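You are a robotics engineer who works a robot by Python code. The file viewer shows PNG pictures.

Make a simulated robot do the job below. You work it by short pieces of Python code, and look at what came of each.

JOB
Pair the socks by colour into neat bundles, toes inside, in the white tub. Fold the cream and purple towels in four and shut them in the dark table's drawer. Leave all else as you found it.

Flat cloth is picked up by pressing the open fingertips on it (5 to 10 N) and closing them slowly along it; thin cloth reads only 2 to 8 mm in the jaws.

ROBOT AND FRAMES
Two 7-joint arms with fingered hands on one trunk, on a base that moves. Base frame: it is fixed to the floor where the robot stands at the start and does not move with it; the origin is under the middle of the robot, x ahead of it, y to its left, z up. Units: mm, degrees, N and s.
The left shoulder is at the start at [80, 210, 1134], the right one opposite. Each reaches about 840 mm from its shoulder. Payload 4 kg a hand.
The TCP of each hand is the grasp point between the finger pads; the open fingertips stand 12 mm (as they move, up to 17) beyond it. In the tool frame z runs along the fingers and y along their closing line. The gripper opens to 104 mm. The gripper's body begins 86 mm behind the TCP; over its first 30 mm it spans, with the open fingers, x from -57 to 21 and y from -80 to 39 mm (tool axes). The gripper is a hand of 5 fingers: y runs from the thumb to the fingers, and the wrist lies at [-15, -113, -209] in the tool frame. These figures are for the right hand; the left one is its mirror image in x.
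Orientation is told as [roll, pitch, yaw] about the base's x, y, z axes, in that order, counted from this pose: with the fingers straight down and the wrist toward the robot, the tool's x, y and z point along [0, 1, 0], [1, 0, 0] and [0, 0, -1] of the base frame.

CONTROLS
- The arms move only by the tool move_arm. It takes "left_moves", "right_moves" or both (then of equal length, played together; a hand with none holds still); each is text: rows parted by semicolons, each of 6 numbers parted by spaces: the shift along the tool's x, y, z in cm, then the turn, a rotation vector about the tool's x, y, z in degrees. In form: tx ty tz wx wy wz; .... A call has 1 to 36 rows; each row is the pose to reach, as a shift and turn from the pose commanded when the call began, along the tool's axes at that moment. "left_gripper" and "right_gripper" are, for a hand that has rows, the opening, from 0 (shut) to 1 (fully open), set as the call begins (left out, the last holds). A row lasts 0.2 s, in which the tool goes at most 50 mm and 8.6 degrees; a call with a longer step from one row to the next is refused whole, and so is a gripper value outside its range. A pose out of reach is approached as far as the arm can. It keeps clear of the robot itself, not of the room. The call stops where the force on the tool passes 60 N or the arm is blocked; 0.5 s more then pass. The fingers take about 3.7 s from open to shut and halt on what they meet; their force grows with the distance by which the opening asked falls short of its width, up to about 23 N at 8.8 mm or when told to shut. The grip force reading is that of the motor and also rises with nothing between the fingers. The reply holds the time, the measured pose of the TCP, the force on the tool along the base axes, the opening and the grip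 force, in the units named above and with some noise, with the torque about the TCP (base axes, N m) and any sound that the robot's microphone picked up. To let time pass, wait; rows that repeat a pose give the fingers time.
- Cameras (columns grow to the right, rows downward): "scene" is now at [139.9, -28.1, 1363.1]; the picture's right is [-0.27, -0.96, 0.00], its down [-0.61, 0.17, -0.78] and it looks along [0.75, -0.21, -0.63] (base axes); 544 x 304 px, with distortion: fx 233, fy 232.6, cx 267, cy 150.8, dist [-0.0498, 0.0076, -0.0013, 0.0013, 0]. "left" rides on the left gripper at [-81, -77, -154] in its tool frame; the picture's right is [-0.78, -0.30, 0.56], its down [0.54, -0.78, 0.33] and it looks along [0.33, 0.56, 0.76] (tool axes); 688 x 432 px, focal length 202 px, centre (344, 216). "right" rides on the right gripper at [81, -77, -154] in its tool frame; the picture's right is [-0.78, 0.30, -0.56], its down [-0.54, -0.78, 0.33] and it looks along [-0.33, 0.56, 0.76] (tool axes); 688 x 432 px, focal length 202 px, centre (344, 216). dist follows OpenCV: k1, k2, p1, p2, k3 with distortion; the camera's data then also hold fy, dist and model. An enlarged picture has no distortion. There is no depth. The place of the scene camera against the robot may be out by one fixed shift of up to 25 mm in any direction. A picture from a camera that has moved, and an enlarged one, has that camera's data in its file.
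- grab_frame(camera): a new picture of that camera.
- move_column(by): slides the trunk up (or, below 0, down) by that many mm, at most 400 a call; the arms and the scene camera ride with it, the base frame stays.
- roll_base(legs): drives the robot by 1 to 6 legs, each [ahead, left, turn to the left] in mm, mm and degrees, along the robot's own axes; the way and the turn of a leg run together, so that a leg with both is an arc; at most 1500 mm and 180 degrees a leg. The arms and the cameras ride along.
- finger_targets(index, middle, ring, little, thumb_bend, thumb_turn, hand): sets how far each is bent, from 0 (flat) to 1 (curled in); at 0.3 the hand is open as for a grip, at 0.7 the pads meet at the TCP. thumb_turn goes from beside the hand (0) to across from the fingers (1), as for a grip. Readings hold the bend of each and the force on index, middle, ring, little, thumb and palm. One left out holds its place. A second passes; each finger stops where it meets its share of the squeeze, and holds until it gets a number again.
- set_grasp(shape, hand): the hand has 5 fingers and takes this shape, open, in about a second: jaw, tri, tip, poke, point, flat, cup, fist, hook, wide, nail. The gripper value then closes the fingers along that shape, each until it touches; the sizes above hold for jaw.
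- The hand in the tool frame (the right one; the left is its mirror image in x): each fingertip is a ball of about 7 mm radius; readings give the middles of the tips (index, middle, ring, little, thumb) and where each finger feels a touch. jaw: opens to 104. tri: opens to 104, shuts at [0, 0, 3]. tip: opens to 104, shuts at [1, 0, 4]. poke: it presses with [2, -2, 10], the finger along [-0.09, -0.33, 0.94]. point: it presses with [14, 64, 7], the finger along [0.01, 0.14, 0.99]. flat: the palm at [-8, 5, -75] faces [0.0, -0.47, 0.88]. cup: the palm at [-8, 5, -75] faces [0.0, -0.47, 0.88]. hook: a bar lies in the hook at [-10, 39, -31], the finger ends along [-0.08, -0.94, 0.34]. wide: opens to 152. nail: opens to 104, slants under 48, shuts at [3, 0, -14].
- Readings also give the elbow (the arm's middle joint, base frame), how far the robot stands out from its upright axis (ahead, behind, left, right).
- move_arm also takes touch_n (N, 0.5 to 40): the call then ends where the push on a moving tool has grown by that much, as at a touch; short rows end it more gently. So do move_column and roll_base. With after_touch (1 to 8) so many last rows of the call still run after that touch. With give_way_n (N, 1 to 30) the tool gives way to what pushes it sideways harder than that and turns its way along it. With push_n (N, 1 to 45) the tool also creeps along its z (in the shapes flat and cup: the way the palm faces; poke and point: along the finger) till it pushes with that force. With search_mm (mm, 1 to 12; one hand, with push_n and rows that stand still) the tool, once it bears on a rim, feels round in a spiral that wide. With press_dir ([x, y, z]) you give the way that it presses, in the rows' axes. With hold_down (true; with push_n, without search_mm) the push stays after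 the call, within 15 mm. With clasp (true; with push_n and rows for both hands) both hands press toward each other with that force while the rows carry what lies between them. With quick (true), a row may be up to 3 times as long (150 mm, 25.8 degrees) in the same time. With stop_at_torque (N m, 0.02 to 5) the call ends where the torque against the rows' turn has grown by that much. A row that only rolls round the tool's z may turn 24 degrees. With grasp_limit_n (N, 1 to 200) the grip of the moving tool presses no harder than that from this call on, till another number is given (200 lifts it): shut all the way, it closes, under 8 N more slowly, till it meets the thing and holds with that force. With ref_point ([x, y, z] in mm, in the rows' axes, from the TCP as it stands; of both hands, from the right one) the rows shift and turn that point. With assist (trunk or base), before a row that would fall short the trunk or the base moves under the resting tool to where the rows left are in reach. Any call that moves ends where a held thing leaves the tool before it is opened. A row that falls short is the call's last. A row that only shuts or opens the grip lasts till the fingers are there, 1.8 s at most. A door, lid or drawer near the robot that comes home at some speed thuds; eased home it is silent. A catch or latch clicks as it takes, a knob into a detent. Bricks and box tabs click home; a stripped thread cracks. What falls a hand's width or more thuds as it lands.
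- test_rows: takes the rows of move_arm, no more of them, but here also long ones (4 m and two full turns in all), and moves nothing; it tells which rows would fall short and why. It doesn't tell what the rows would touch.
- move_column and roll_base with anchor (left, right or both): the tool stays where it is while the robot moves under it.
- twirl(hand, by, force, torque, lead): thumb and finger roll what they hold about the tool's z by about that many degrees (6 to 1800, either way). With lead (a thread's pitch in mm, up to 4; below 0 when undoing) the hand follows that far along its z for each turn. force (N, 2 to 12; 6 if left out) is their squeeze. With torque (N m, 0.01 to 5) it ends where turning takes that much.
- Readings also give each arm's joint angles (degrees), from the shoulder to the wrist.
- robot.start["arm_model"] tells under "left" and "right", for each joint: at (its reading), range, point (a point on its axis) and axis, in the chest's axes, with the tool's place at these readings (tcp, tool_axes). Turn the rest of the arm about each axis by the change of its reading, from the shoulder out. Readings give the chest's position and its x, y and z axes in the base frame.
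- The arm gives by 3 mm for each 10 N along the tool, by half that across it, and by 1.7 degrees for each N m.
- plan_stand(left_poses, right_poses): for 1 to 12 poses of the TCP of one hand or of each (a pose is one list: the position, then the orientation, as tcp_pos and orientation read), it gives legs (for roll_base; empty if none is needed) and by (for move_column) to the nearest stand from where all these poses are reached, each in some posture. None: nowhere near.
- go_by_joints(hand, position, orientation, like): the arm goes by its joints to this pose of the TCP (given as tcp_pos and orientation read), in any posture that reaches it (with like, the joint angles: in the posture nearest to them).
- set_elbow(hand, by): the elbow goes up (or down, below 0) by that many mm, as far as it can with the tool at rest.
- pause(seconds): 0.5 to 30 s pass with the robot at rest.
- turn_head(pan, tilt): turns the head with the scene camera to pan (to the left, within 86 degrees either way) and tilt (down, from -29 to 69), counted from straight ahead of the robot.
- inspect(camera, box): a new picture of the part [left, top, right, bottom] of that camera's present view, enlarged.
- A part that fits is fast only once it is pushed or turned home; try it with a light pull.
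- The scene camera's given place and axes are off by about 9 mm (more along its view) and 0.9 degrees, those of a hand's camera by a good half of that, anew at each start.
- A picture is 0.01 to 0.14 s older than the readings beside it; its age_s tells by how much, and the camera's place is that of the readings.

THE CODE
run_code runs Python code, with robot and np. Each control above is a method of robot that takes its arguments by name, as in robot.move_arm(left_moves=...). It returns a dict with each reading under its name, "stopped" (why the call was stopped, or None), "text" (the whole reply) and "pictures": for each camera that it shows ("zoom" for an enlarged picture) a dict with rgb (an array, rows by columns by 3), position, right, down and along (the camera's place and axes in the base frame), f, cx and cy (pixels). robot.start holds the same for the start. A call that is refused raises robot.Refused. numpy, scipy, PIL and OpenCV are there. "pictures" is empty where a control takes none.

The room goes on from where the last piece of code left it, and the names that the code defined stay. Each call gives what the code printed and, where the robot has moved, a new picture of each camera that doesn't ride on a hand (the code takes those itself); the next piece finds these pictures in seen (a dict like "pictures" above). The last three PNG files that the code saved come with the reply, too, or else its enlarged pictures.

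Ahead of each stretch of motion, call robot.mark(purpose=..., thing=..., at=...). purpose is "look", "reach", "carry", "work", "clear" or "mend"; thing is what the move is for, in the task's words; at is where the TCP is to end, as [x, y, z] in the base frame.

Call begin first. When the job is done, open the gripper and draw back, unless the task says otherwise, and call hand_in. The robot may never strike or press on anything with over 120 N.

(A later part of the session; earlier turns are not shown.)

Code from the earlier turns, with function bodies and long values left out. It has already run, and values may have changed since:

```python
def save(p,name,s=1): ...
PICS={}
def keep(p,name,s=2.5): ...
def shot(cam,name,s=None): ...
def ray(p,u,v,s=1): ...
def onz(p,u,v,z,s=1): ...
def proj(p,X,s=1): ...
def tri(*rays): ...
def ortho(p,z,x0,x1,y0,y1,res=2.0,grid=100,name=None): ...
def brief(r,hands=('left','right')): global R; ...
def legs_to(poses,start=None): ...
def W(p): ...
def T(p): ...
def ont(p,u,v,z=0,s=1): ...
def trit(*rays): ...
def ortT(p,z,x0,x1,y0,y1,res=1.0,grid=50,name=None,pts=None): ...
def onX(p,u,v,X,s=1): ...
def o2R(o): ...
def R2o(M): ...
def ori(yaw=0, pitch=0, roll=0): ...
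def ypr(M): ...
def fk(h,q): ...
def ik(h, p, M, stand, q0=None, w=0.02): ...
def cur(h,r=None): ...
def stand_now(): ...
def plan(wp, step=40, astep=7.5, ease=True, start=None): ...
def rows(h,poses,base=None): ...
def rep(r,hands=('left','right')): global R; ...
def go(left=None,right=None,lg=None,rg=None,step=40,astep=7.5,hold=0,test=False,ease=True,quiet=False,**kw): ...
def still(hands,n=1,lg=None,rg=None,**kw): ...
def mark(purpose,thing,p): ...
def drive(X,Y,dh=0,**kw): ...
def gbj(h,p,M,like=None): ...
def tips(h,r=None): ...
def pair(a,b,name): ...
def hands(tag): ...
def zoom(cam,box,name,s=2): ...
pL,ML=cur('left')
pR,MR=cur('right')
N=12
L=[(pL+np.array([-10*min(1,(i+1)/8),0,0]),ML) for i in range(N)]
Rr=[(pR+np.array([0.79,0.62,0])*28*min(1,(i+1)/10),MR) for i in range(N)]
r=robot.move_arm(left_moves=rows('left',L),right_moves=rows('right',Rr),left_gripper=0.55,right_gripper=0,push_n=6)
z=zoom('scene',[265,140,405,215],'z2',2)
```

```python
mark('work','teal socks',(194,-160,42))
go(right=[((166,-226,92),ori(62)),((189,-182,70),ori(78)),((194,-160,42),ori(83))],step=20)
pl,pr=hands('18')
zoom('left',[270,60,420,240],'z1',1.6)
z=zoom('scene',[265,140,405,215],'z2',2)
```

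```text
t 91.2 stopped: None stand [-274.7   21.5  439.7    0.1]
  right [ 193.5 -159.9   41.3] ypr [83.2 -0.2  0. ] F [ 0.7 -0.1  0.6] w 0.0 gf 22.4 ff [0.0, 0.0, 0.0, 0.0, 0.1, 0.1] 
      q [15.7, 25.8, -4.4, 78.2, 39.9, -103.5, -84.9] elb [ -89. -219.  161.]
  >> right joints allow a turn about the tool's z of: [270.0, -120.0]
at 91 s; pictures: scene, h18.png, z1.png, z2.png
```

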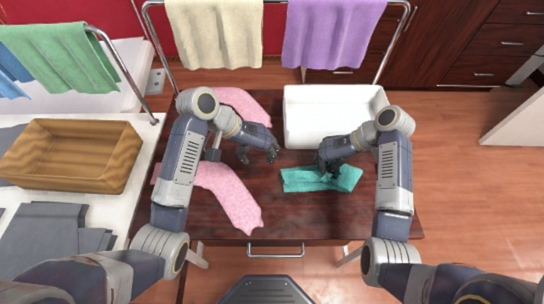

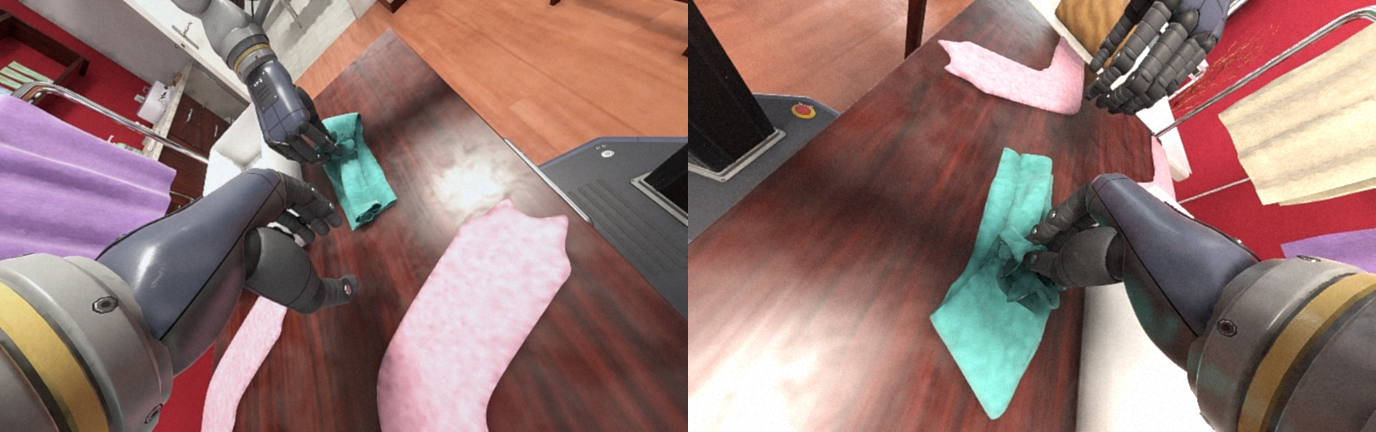

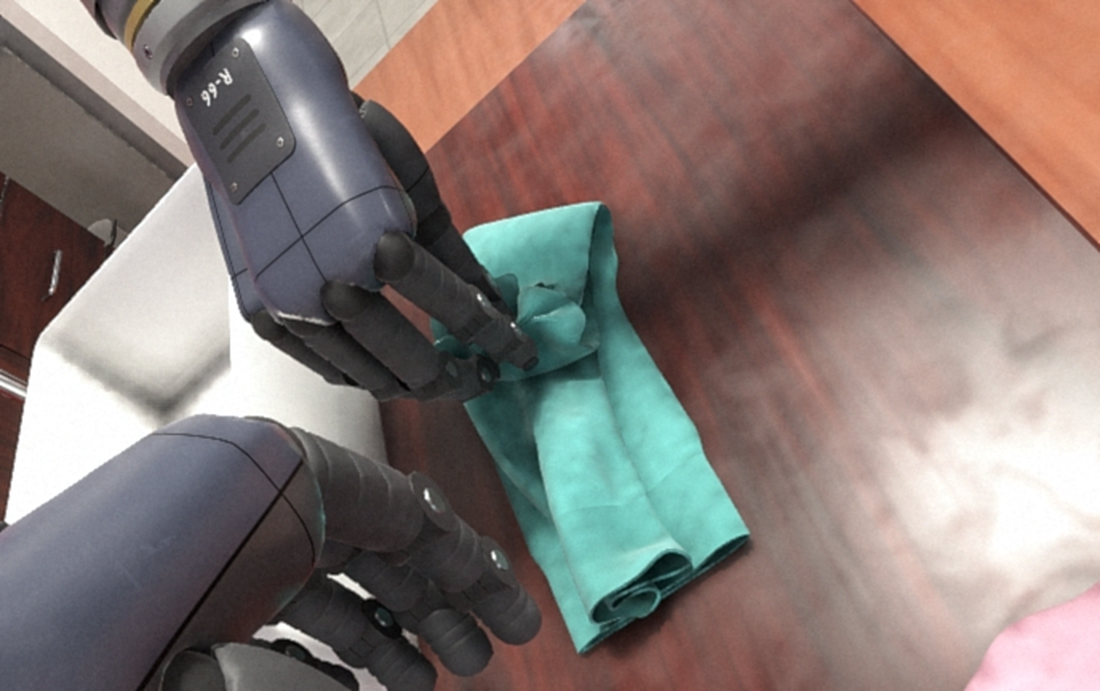

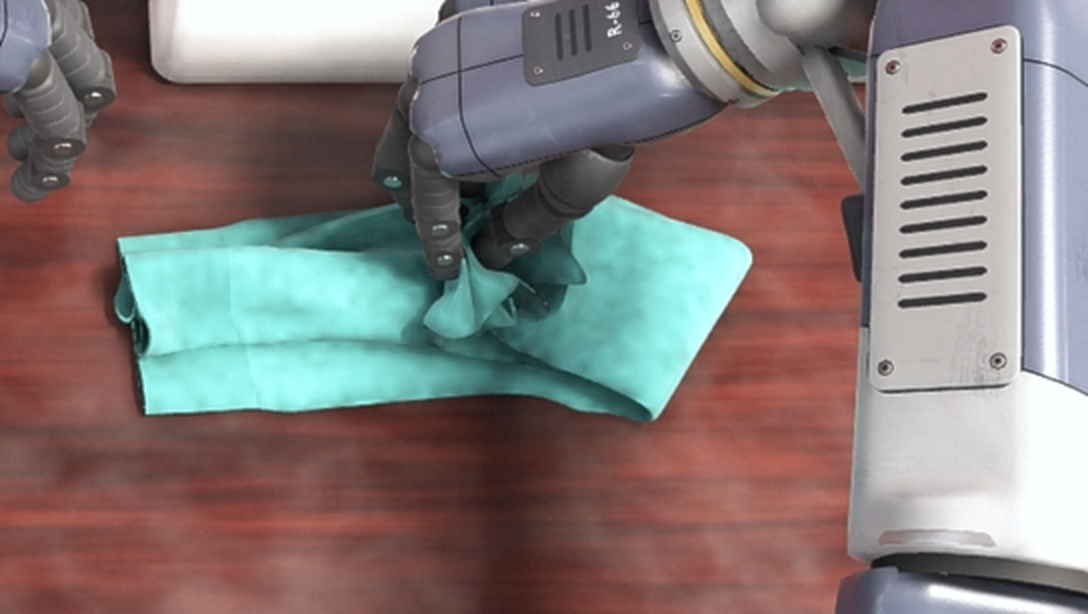

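```python
mark('clear','teal socks',(175,-235,110))
go(right=[((192,-160,38),ori(83))],rg=0.35,hold=5)
go(right=[((192,-160,75),ori(83)),((178,-225,120),ori(70))],step=25)
pl,pr=hands('19')
zoom('left',[270,60,420,240],'z1',1.6)
z=zoom('scene',[265,140,405,215],'z2',2)
ortT(z,8,80,320,-360,20,0.4,50,'o1.png');
```

```text
t 92.6 stopped: None stand [-274.7   21.5  439.7    0.1]
  right [ 192.3 -160.6   38. ] ypr [83.2 -0.2  0. ] F [1.  0.1 1. ] w 36.3 gf 0.0 ff [0.0, 0.0, 0.0, 0.0, 0.0, 0.0] 
      q [15.8, 25.4, -4.4, 78.1, 39.8, -103.1, -85.4] elb [ -91. -219.  160.]
  >> right joints allow a turn about the tool's z of: [270.0, -120.0]
t 94.5 stopped: None stand [-274.7   21.2  439.7    0.1]
  right [ 177.4 -225.6  119.6] ypr [69.9  0.6 -0. ] F [-0.3 -0.2  0.4] w 36.7 gf 0.1 ff [0.0, 0.0, 0.0, 0.0, 0.1, 0.1] 
      q [22.7, 28.3, 1.5, 90.7, 41.3, -114.8, -74.3] elb [ -81. -235.  166.]
  >> right joints allow a turn about the tool's z of: [280.0, -140.0]
at 94 s; pictures: scene, z1.png, z2.png, o1.png
```

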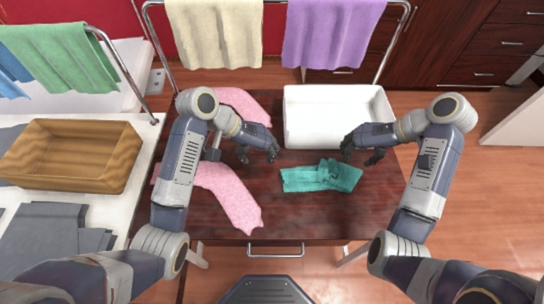

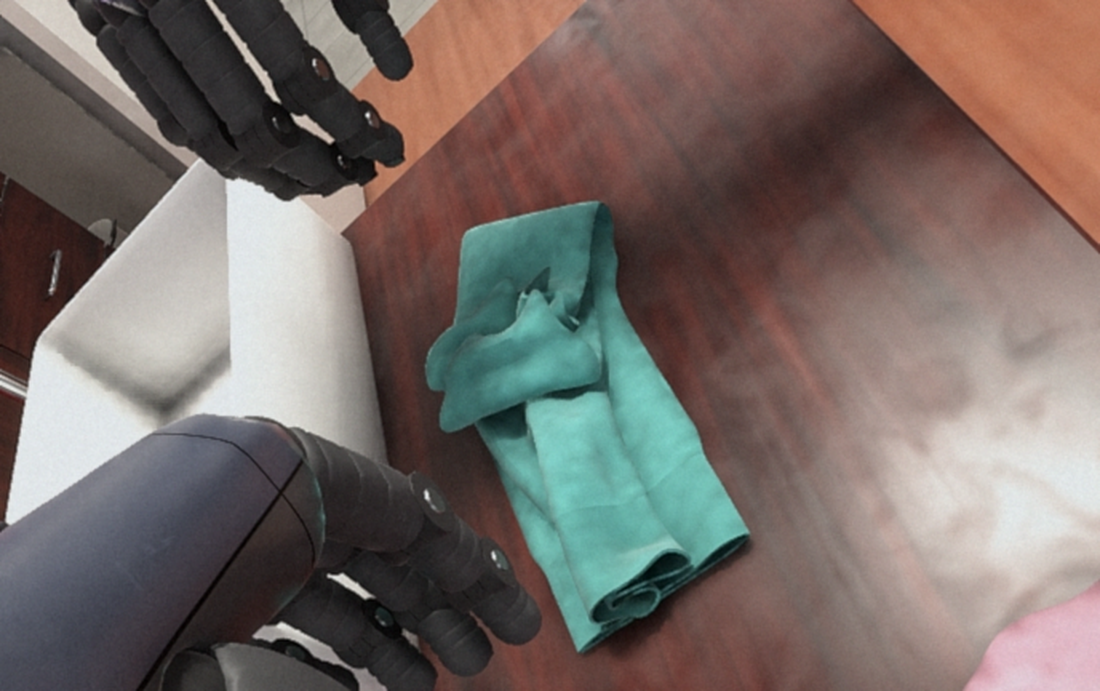

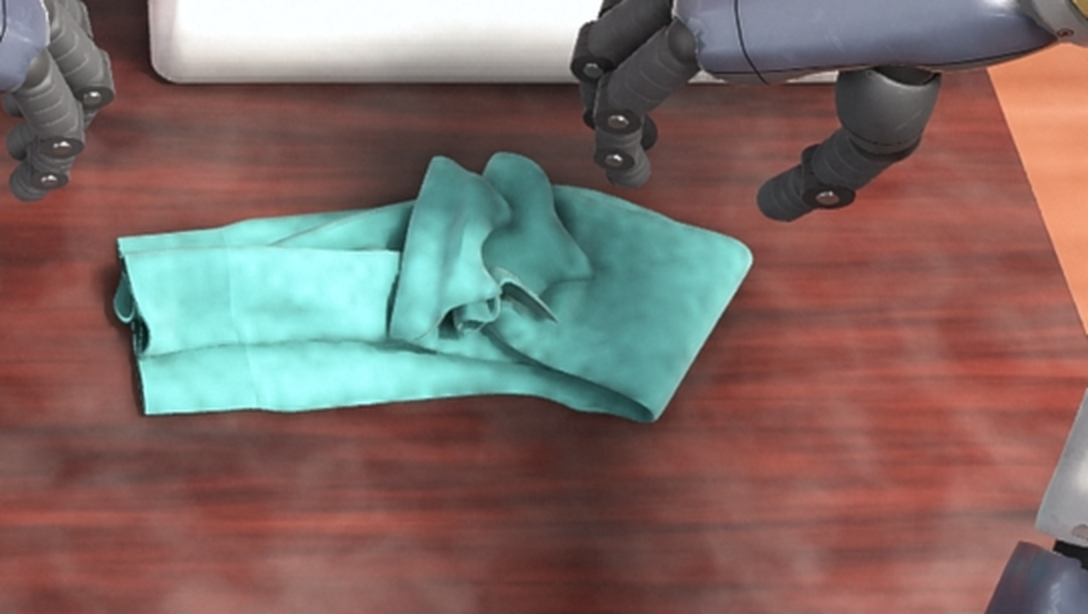

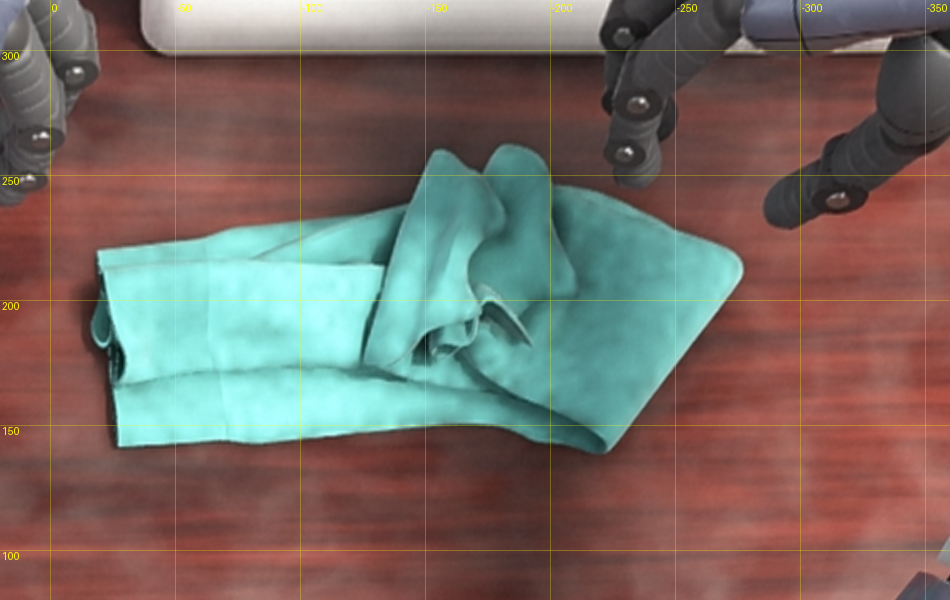

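```python
def pinch(spec,push=6,n=None):
    # spec {hand:(shift vector)}: press, then shut while the TCP shifts
    hs=list(spec); still(hs,n=4,push_n=push)
    a={}; w=max(R[h+'_gripper_width'] for h in hs); k=int(np.ceil(w/28/0.2)); N=n or k+2
    for h in hs:
        p,M=cur(h); a[h+'_moves']=rows(h,[(p+np.array(spec[h],float)*min(1,(i+1)/k),M) for i in range(N)]); a[h+'_gripper']=0
    r=robot.move_arm(push_n=push,**a); rep(r,hs); return r
mark('reach','teal socks',(182,-48,17))
go(left=[((183,-35,70),ori(-85)),((182,-48,21),None)],right=[((160,-290,125),ori(70)),((140,-335,115),ori(65))],lg=0.32,step=25)
mark('work','teal socks',(183,-60,15))
pinch({'left':(1,-12,0)})
pl,pr=hands('20')
zoom('left',[280,170,420,340],'z1',1.6)
zoom('right',[230,30,400,200],'z2',1.6);
```

```text
t 96.6 stopped: None stand [-274.9   20.5  439.9    0.1]
  left [181.5 -48.8  20.3] ypr [-84.8  -0.   -0.1] F [-0.7  0.9  1.2] w 34.3 gf 0.1 ff [0.0, 0.1, 0.0, 0.1, 0.0, 0.0] 
      q [-14.7, 28.6, -13.9, 70.5, 37.9, -78.0, -58.1] elb [-75. 205. 167.]
  right [ 140.2 -335.1  115.4] ypr [64.9 -0.  -0.1] F [-0.2 -0.4 -0.3] w 36.7 gf 0.1 ff [0.0, 0.0, 0.0, 0.1, 0.0, 0.0] 
      q [53.3, 31.7, -17.9, 86.5, 51.7, -115.3, -79.3] elb [-117. -304.  175.]
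  >> left joints allow a turn about the tool's z of: [80.0, -190.0] | right joints allow a turn about the tool's z of: [160.0, -130.0]
t 98.1 stopped: None stand [-275.4   20.6  439.9    0.1]
  left [181.2 -48.6  17.5] ypr [-84.7   0.2  -0.1] F [-0.6  0.5  6.4] w 34.3 gf 0.0 ff [0.0, 0.0, 0.1, 0.0, 0.0, 0.1] 
      q [-14.6, 28.3, -13.9, 70.2, 38.0, -77.5, -58.5] elb [-76. 205. 167.]
  >> left joints allow a turn about the tool's z of: [80.0, -190.0]
t 100.4 stopped: None stand [-275.4   20.7  439.9    0.1]
  left [183.  -60.5  17.4] ypr [-84.7   0.1  -0. ] F [0.3 0.5 6. ] w 0.0 gf 23.1 ff [0.0, 0.1, 0.0, 0.0, 0.0, 0.0] 
      q [-16.1, 29.6, -14.2, 68.5, 37.8, -76.1, -57.4] elb [-71. 201. 170.]
  >> left joints allow a turn about the tool's z of: [70.0, -180.0]
at 104 s; pictures: scene, h20.png, z1.png, z2.png
```

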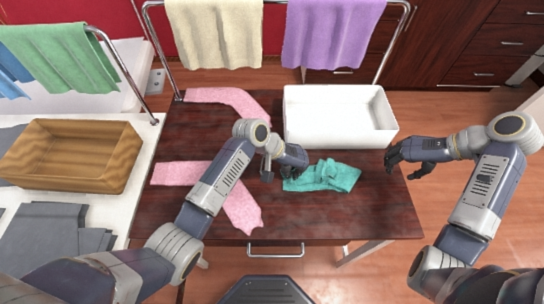

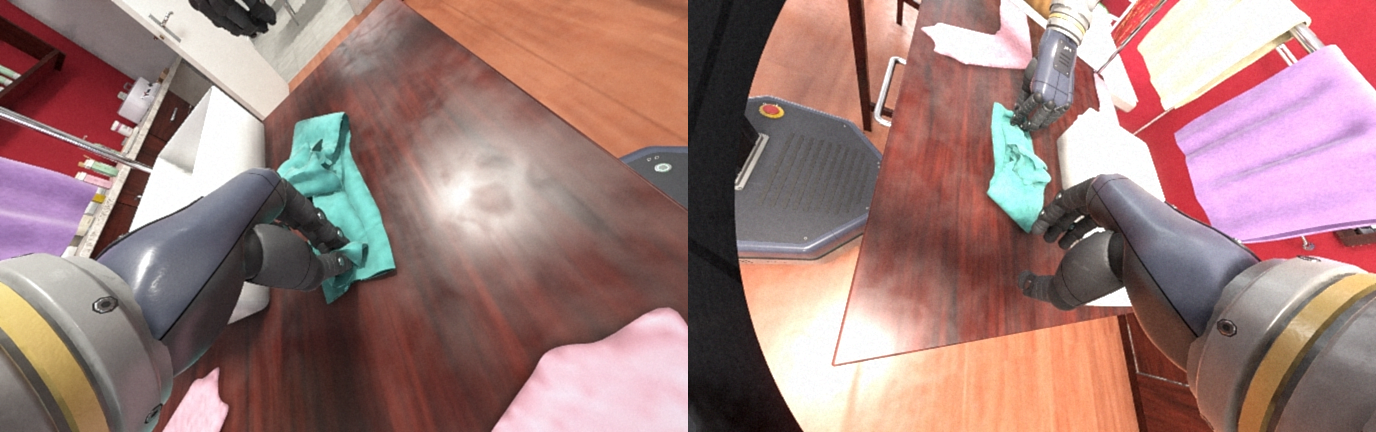

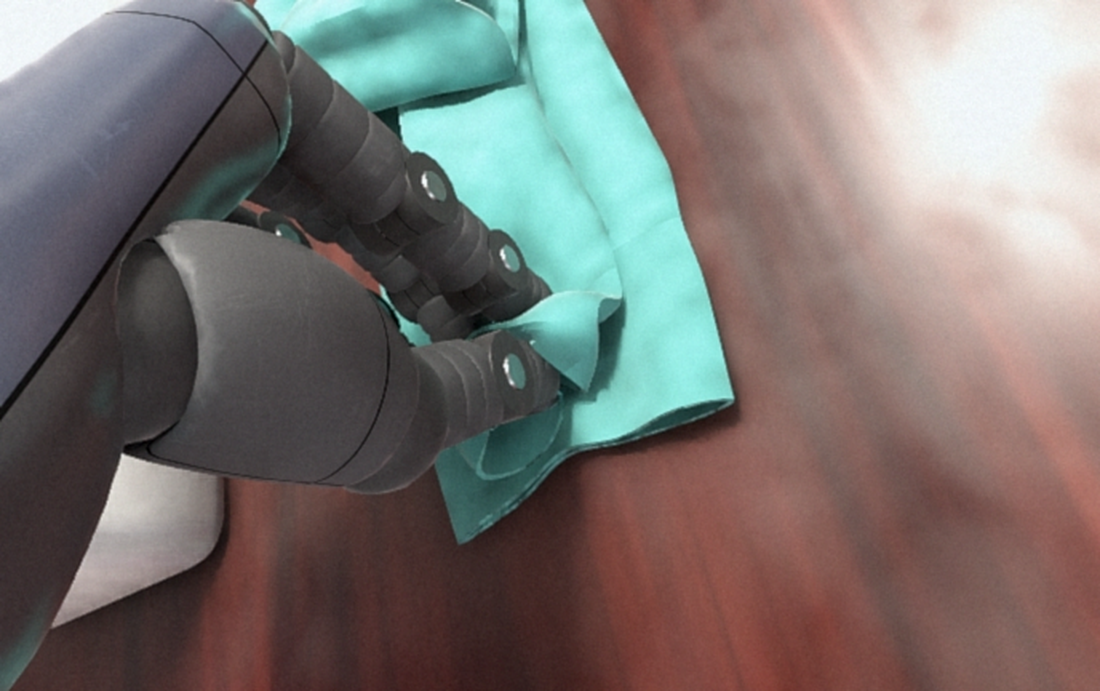

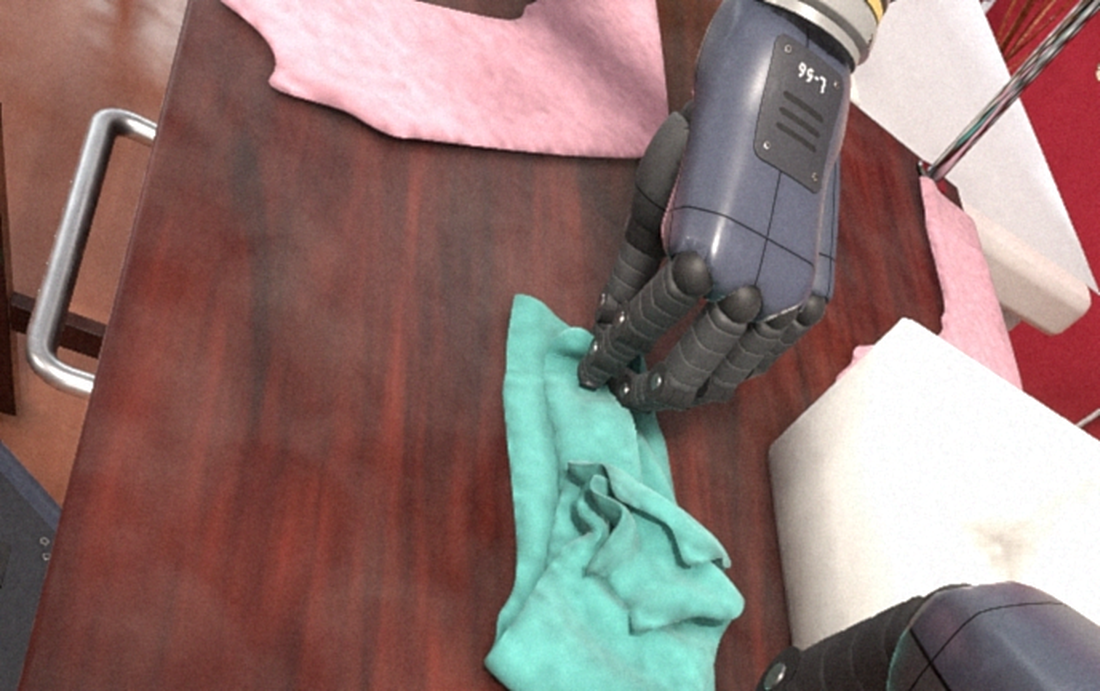

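```python
mark('work','teal socks',(190,-105,72))
go(left=[((184,-64,40),ori(-85)),((187,-82,62),None),((190,-105,74),None)],step=18)
pl,pr=hands('21')
zoom('left',[280,170,420,340],'z1',1.6)
z=zoom('scene',[265,140,405,215],'z2',2)
```

```text
t 105.7 stopped: None stand [-274.8   20.3  439.9    0.1]
  left [ 189.6 -105.1   71.7] ypr [-85.2   0.   -0.1] F [ 0.9  1.1 -0.2] w 0.0 gf 22.8 ff [0.0, 0.0, 0.0, 0.1, 0.0, 0.0] 
      q [-20.9, 37.6, -15.1, 67.5, 37.4, -79.5, -49.2] elb [-40. 178. 191.]
  >> left joints allow a turn about the tool's z of: [60.0, -170.0]
at 106 s; pictures: scene, h21.png, z1.png, z2.png
```

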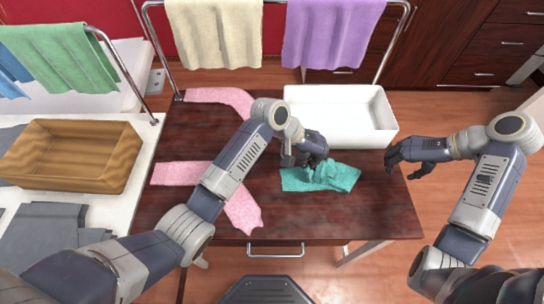

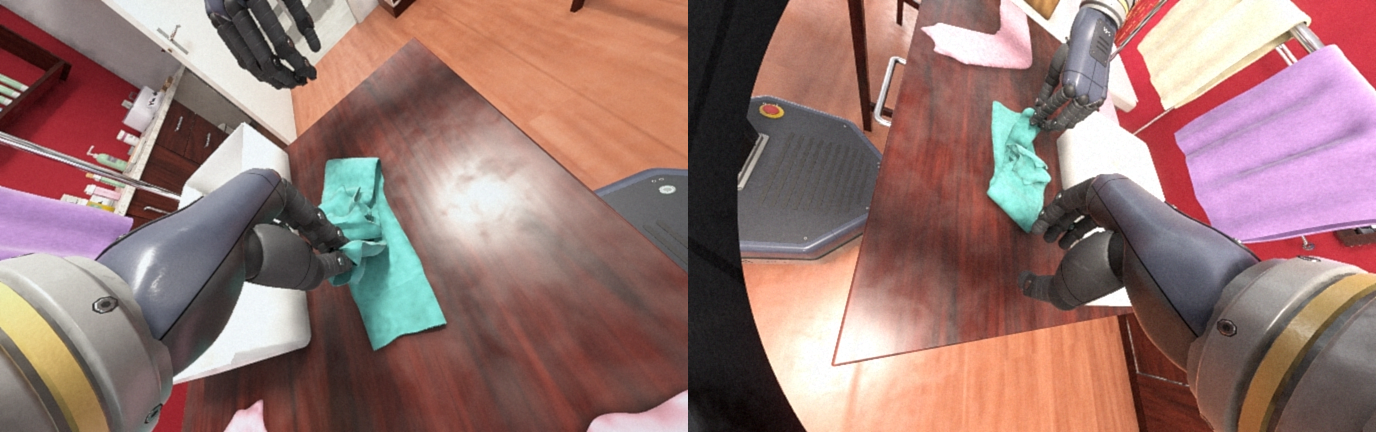

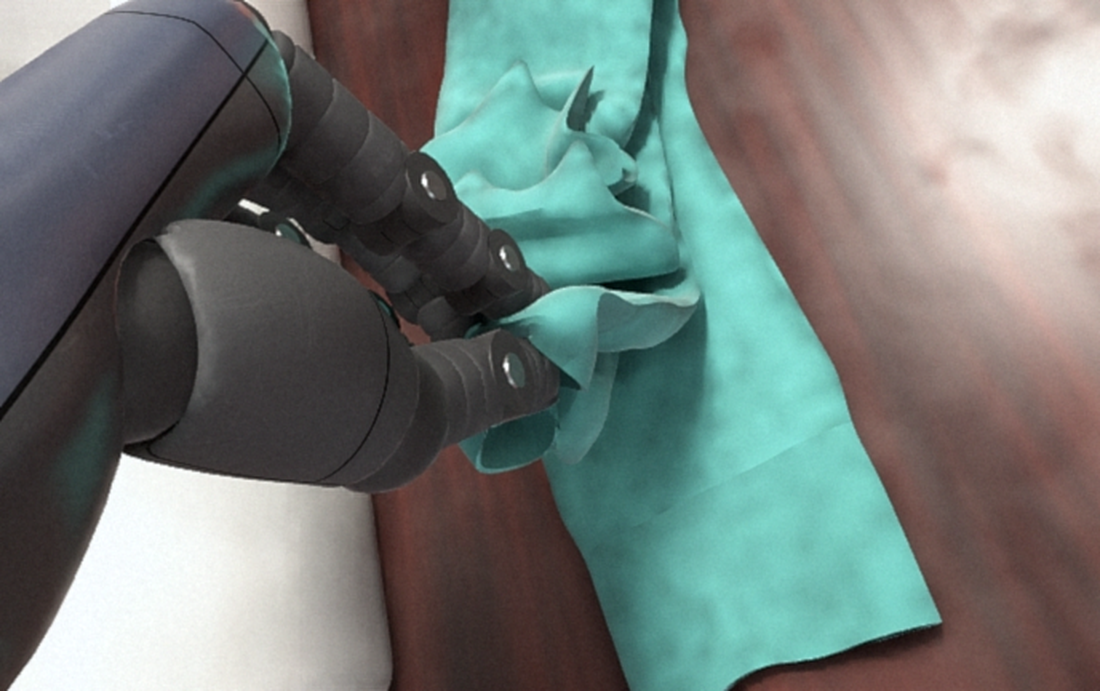

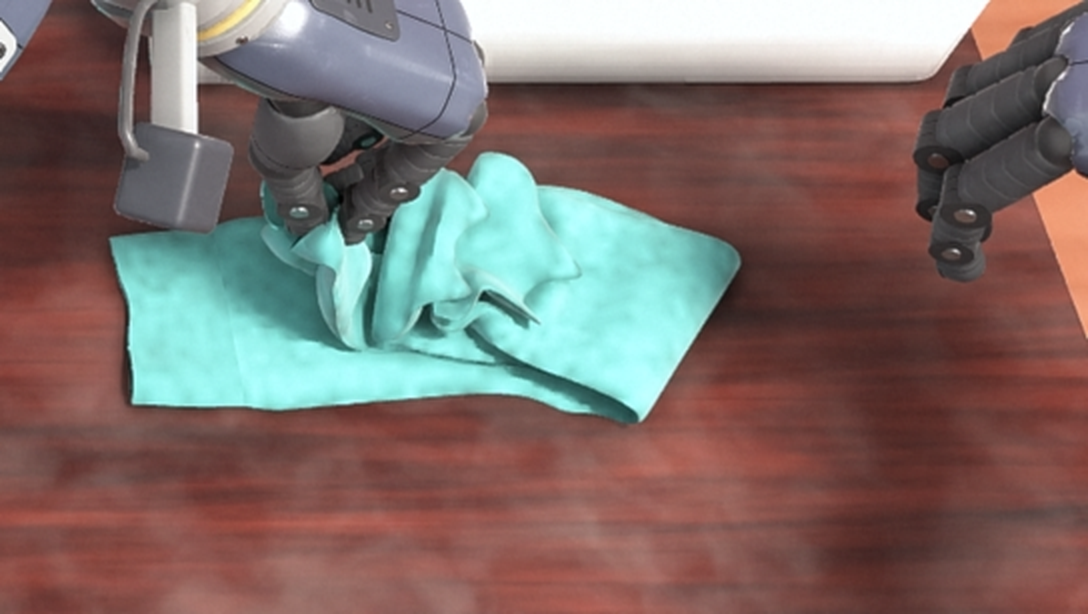

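```python
mark('work','teal socks',(203,-178,48))
go(left=[((196,-145,72),ori(-85)),((203,-176,48),None)],step=18)
mark('clear','teal socks',(205,-225,55))
go(left=[((203,-180,46),ori(-85)),((204,-205,46),None),((205,-225,56),None)],lg=0.3,step=8)
mark('reach','teal socks',(184,-42,60))
go(left=[((200,-205,95),ori(-85)),((190,-110,100),None),((184,-44,55),None)],step=35,lg=0.34)
pl,pr=hands('22')
zoom('left',[260,90,420,340],'z1',1.6)
z=zoom('right',[230,60,400,250],'z2',1.6)
ortT(pl,4,80,320,-360,20,0.4,50,'o1.png');
```

```text
t 107.7 stopped: None stand [-274.8   20.1  439.9    0.1]
  left [ 202.8 -176.2   47.8] ypr [-85.2  -0.    0. ] F [-0.1  1.   0.7] w 0.0 gf 22.8 ff [0.1, 0.1, 0.0, 0.1, 0.0, 0.0] 
      q [-29.4, 46.5, -15.5, 48.4, 38.3, -67.7, -49.0] elb [-17. 138. 219.]
  >> left joints allow a turn about the tool's z of: [30.0, -130.0]
t 110.1 stopped: None stand [-274.7   19.9  439.9    0.1]
  left [ 205.5 -225.3   55.4] ypr [-85.1  -0.    0. ] F [ 0.1  1.5 -0.3] w 33.9 gf 0.0 ff [0.0, 0.1, 0.1, 0.0, 0.0, 0.0] 
      q [-35.4, 54.5, -15.3, 35.7, 39.0, -62.3, -48.0] elb [ -5. 103. 250.]
  >> left joints allow a turn about the tool's z of: [20.0, -110.0]
t 112.3 stopped: None stand [-274.9   20.6  439.9    0.1]
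  left [183.1 -43.6  55.8] ypr [-84.7  -0.   -0.1] F [-1.2  1.7  1. ] w 37.1 gf 0.0 ff [0.0, 0.0, 0.0, 0.0, 0.0, 0.0] 
      q [-13.7, 30.3, -13.9, 75.1, 37.9, -83.4, -55.0] elb [-66. 206. 171.]
  >> left joints allow a turn about the tool's z of: [90.0, -210.0]
at 112 s; pictures: scene, z1.png, z2.png, o1.png
```

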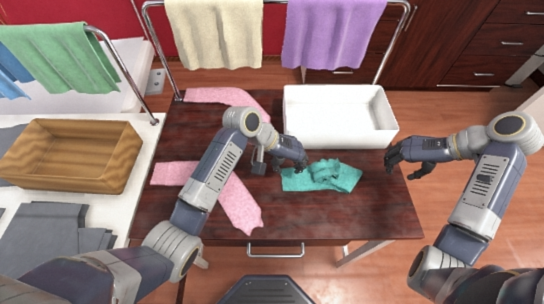

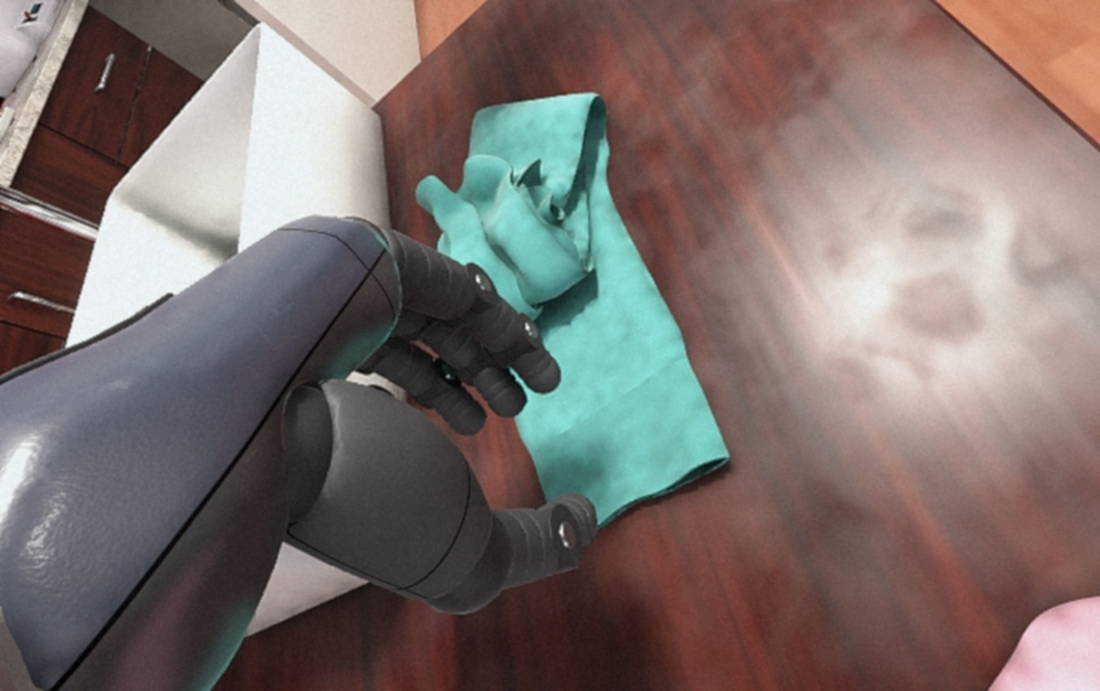

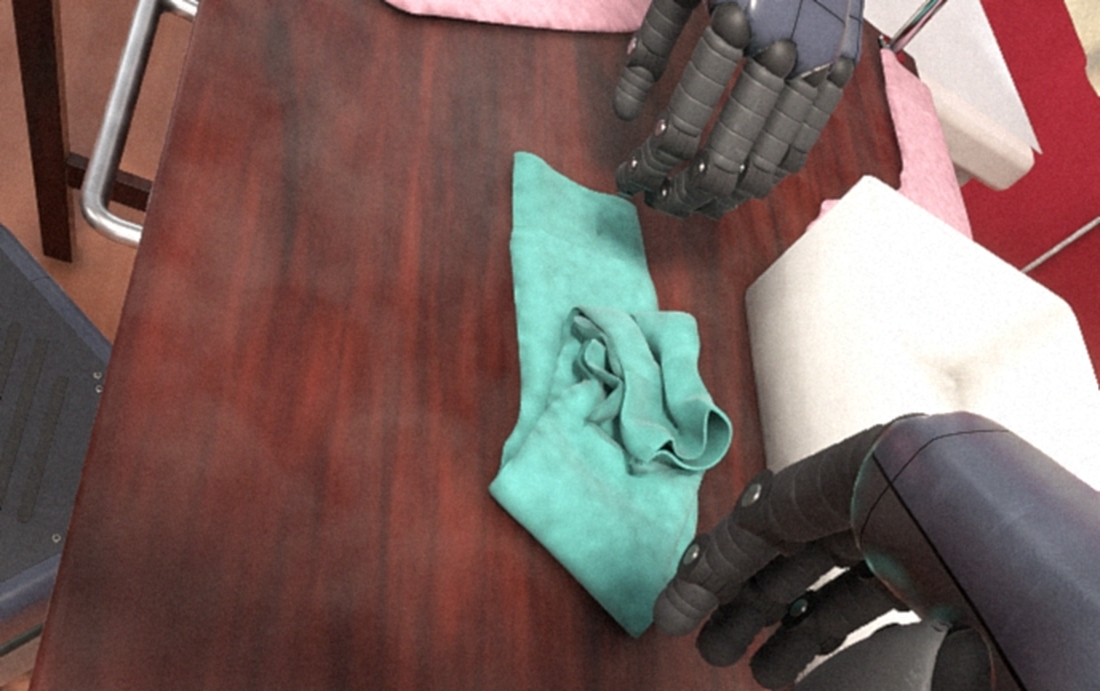

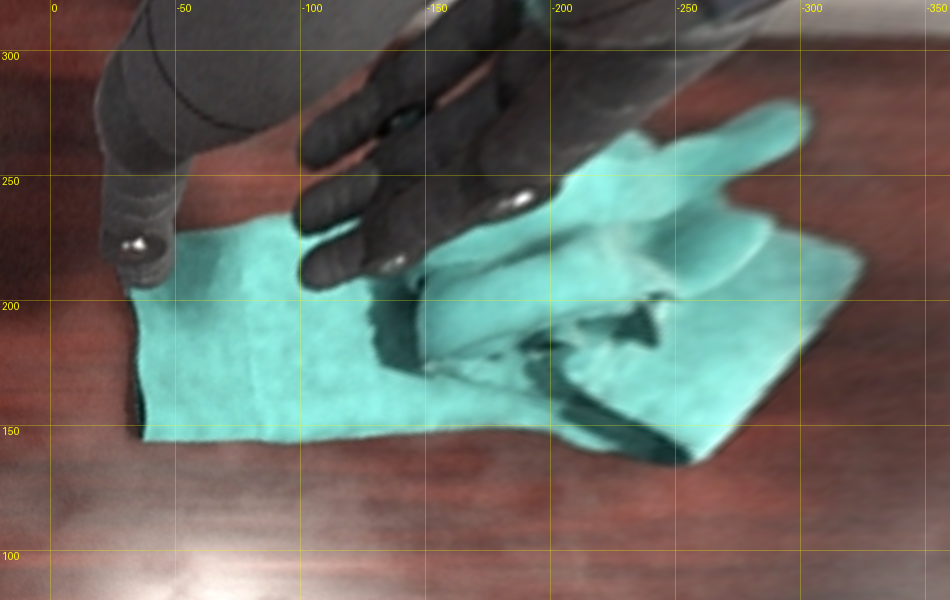

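```python
mark('reach','teal socks',(183,-57,15))
go(left=[((183,-57,19),ori(-87))],step=20)
mark('work','teal socks',(184,-68,14))
pinch({'left':(1,-11,0)})
mark('work','teal socks',(190,-108,76))
go(left=[((185,-72,42),ori(-86)),((187,-88,65),None),((190,-108,77),None)],step=18)
pl,pr=hands('23')
zoom('left',[280,150,440,340],'z1',1.6)
z=zoom('right',[230,60,400,250],'z2',1.6)
```

```text
t 113.1 stopped: None stand [-274.8   20.5  439.9    0.1]
  left [182.7 -57.3  18.9] ypr [-87.1  -0.2   0.1] F [-0.3  0.1  0.1] w 37.1 gf 0.0 ff [0.0, 0.0, 0.0, 0.0, 0.0, 0.0] 
      q [-15.4, 30.2, -14.7, 68.1, 38.8, -77.7, -59.7] elb [-68. 202. 171.]
  >> left joints allow a turn about the tool's z of: [70.0, -190.0]
t 114.4 stopped: None stand [-275.6   20.6  440.     0.1]
  left [182.9 -57.2  14.3] ypr [-87.   -0.2   0.2] F [-0.8  1.7  5.4] w 35.1 gf 4.2 ff [0.0, 0.0, 0.0, 0.0, 0.0, 0.0] 
      q [-15.4, 30.0, -14.7, 67.4, 38.8, -76.9, -60.1] elb [-68. 203. 171.]
  >> left joints allow a turn about the tool's z of: [70.0, -180.0]
t 117.0 stopped: None stand [-275.3   20.8  439.9    0.1]
  left [185.3 -68.   13.5] ypr [-87.    0.1   0.3] F [2.  2.3 7.4] w 7.4 gf 22.8 ff [0.1, 0.0, 0.0, 0.0, 0.1, 0.1] 
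      q [-16.6, 31.1, -14.9, 65.6, 39.0, -75.4, -59.6] elb [-64. 198. 173.]
  >> left joints allow a turn about the tool's z of: [60.0, -180.0]
t 118.8 stopped: None stand [-274.8   20.3  439.9    0.1]
  left [ 188.5 -108.1   73.8] ypr [-86.2  -0.2  -0.3] F [-0.9  0.8 -0.5] w 6.2 gf 22.8 ff [0.1, 0.0, 0.1, 0.1, 0.0, 0.0] 
      q [-21.1, 38.5, -15.6, 66.8, 38.1, -79.9, -49.5] elb [-36. 176. 193.]
  >> left joints allow a turn about the tool's z of: [60.0, -170.0]
at 119 s; pictures: scene, h23.png, z1.png, z2.png
```

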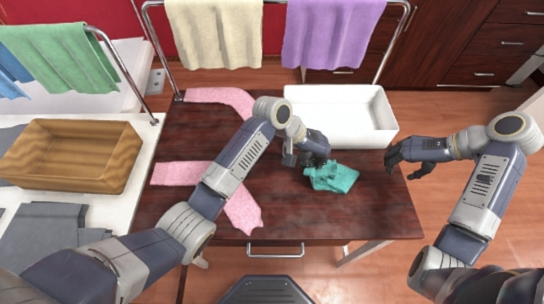

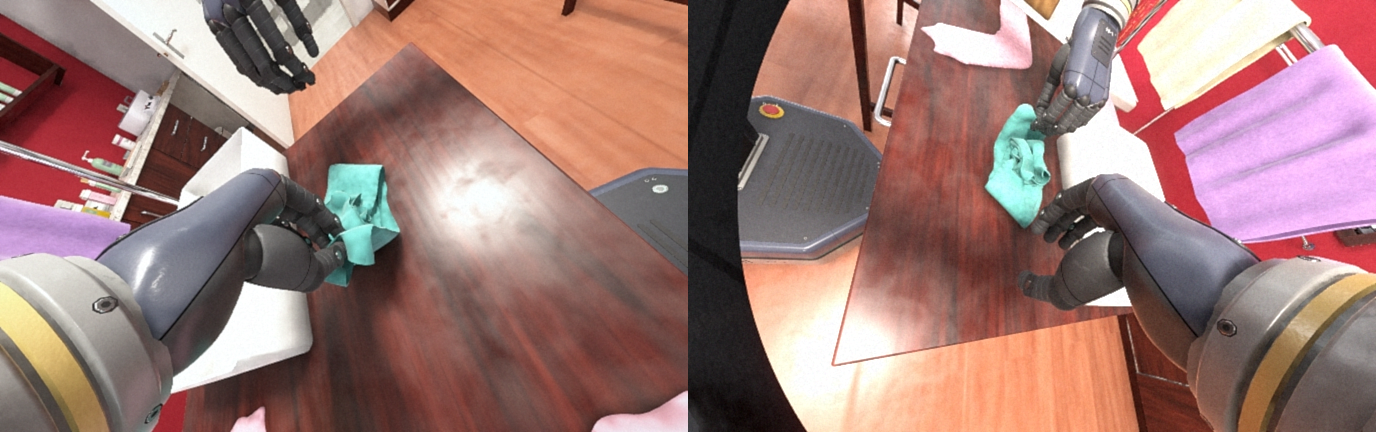

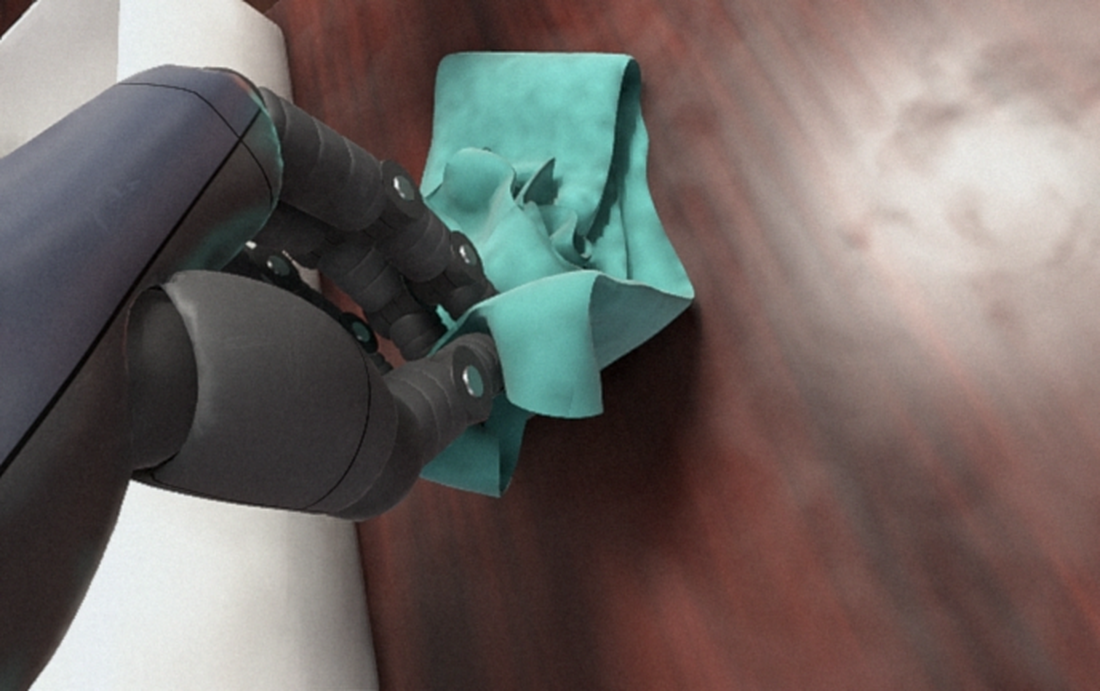

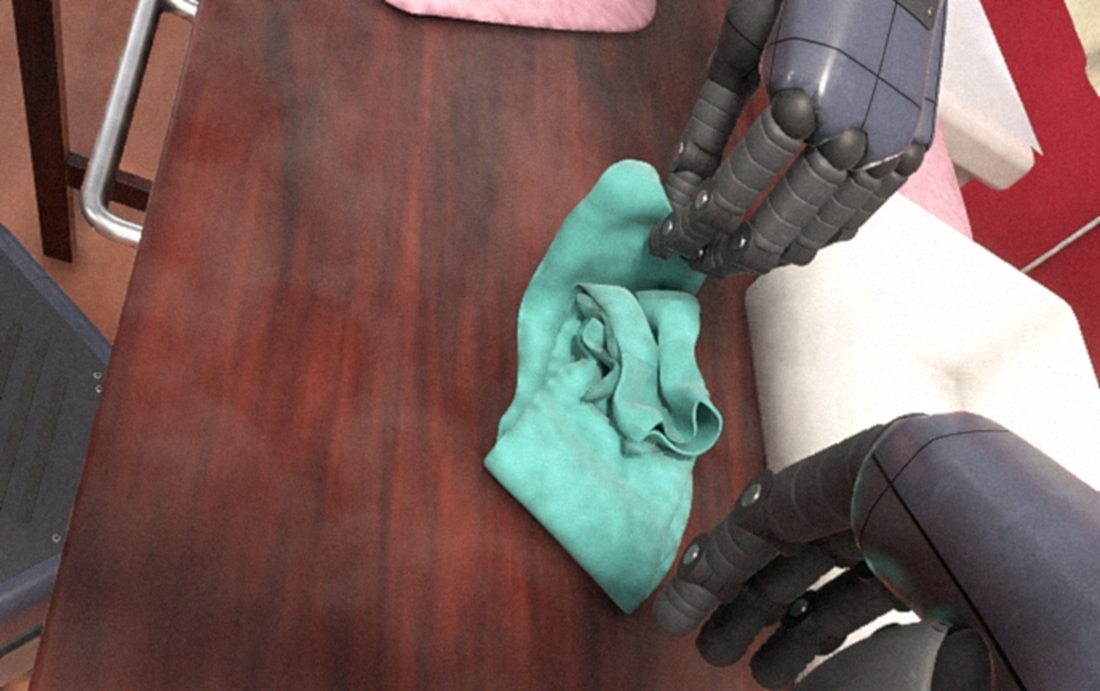

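```python
mark('work','teal socks',(197,-165,56))
go(left=[((193,-140,73),ori(-86)),((197,-165,56),None)],step=15)
pl,pr=hands('24')
zoom('left',[280,150,440,340],'z1',1.6)
z=zoom('right',[230,60,400,250],'z2',1.6)
```

```text
t 120.6 stopped: None stand [-274.8   20.2  439.9    0.1]
  left [ 197.2 -165.5   56. ] ypr [-85.8  -0.   -0.1] F [0.  1.7 1.4] w 6.2 gf 22.7 ff [0.0, 0.1, 0.1, 0.1, 0.0, 0.1] 
      q [-27.9, 44.8, -16.0, 52.9, 38.3, -70.6, -48.6] elb [-21. 145. 214.]
  >> left joints allow a turn about the tool's z of: [40.0, -140.0]
at 121 s; pictures: scene, h24.png, z1.png, z2.png
```

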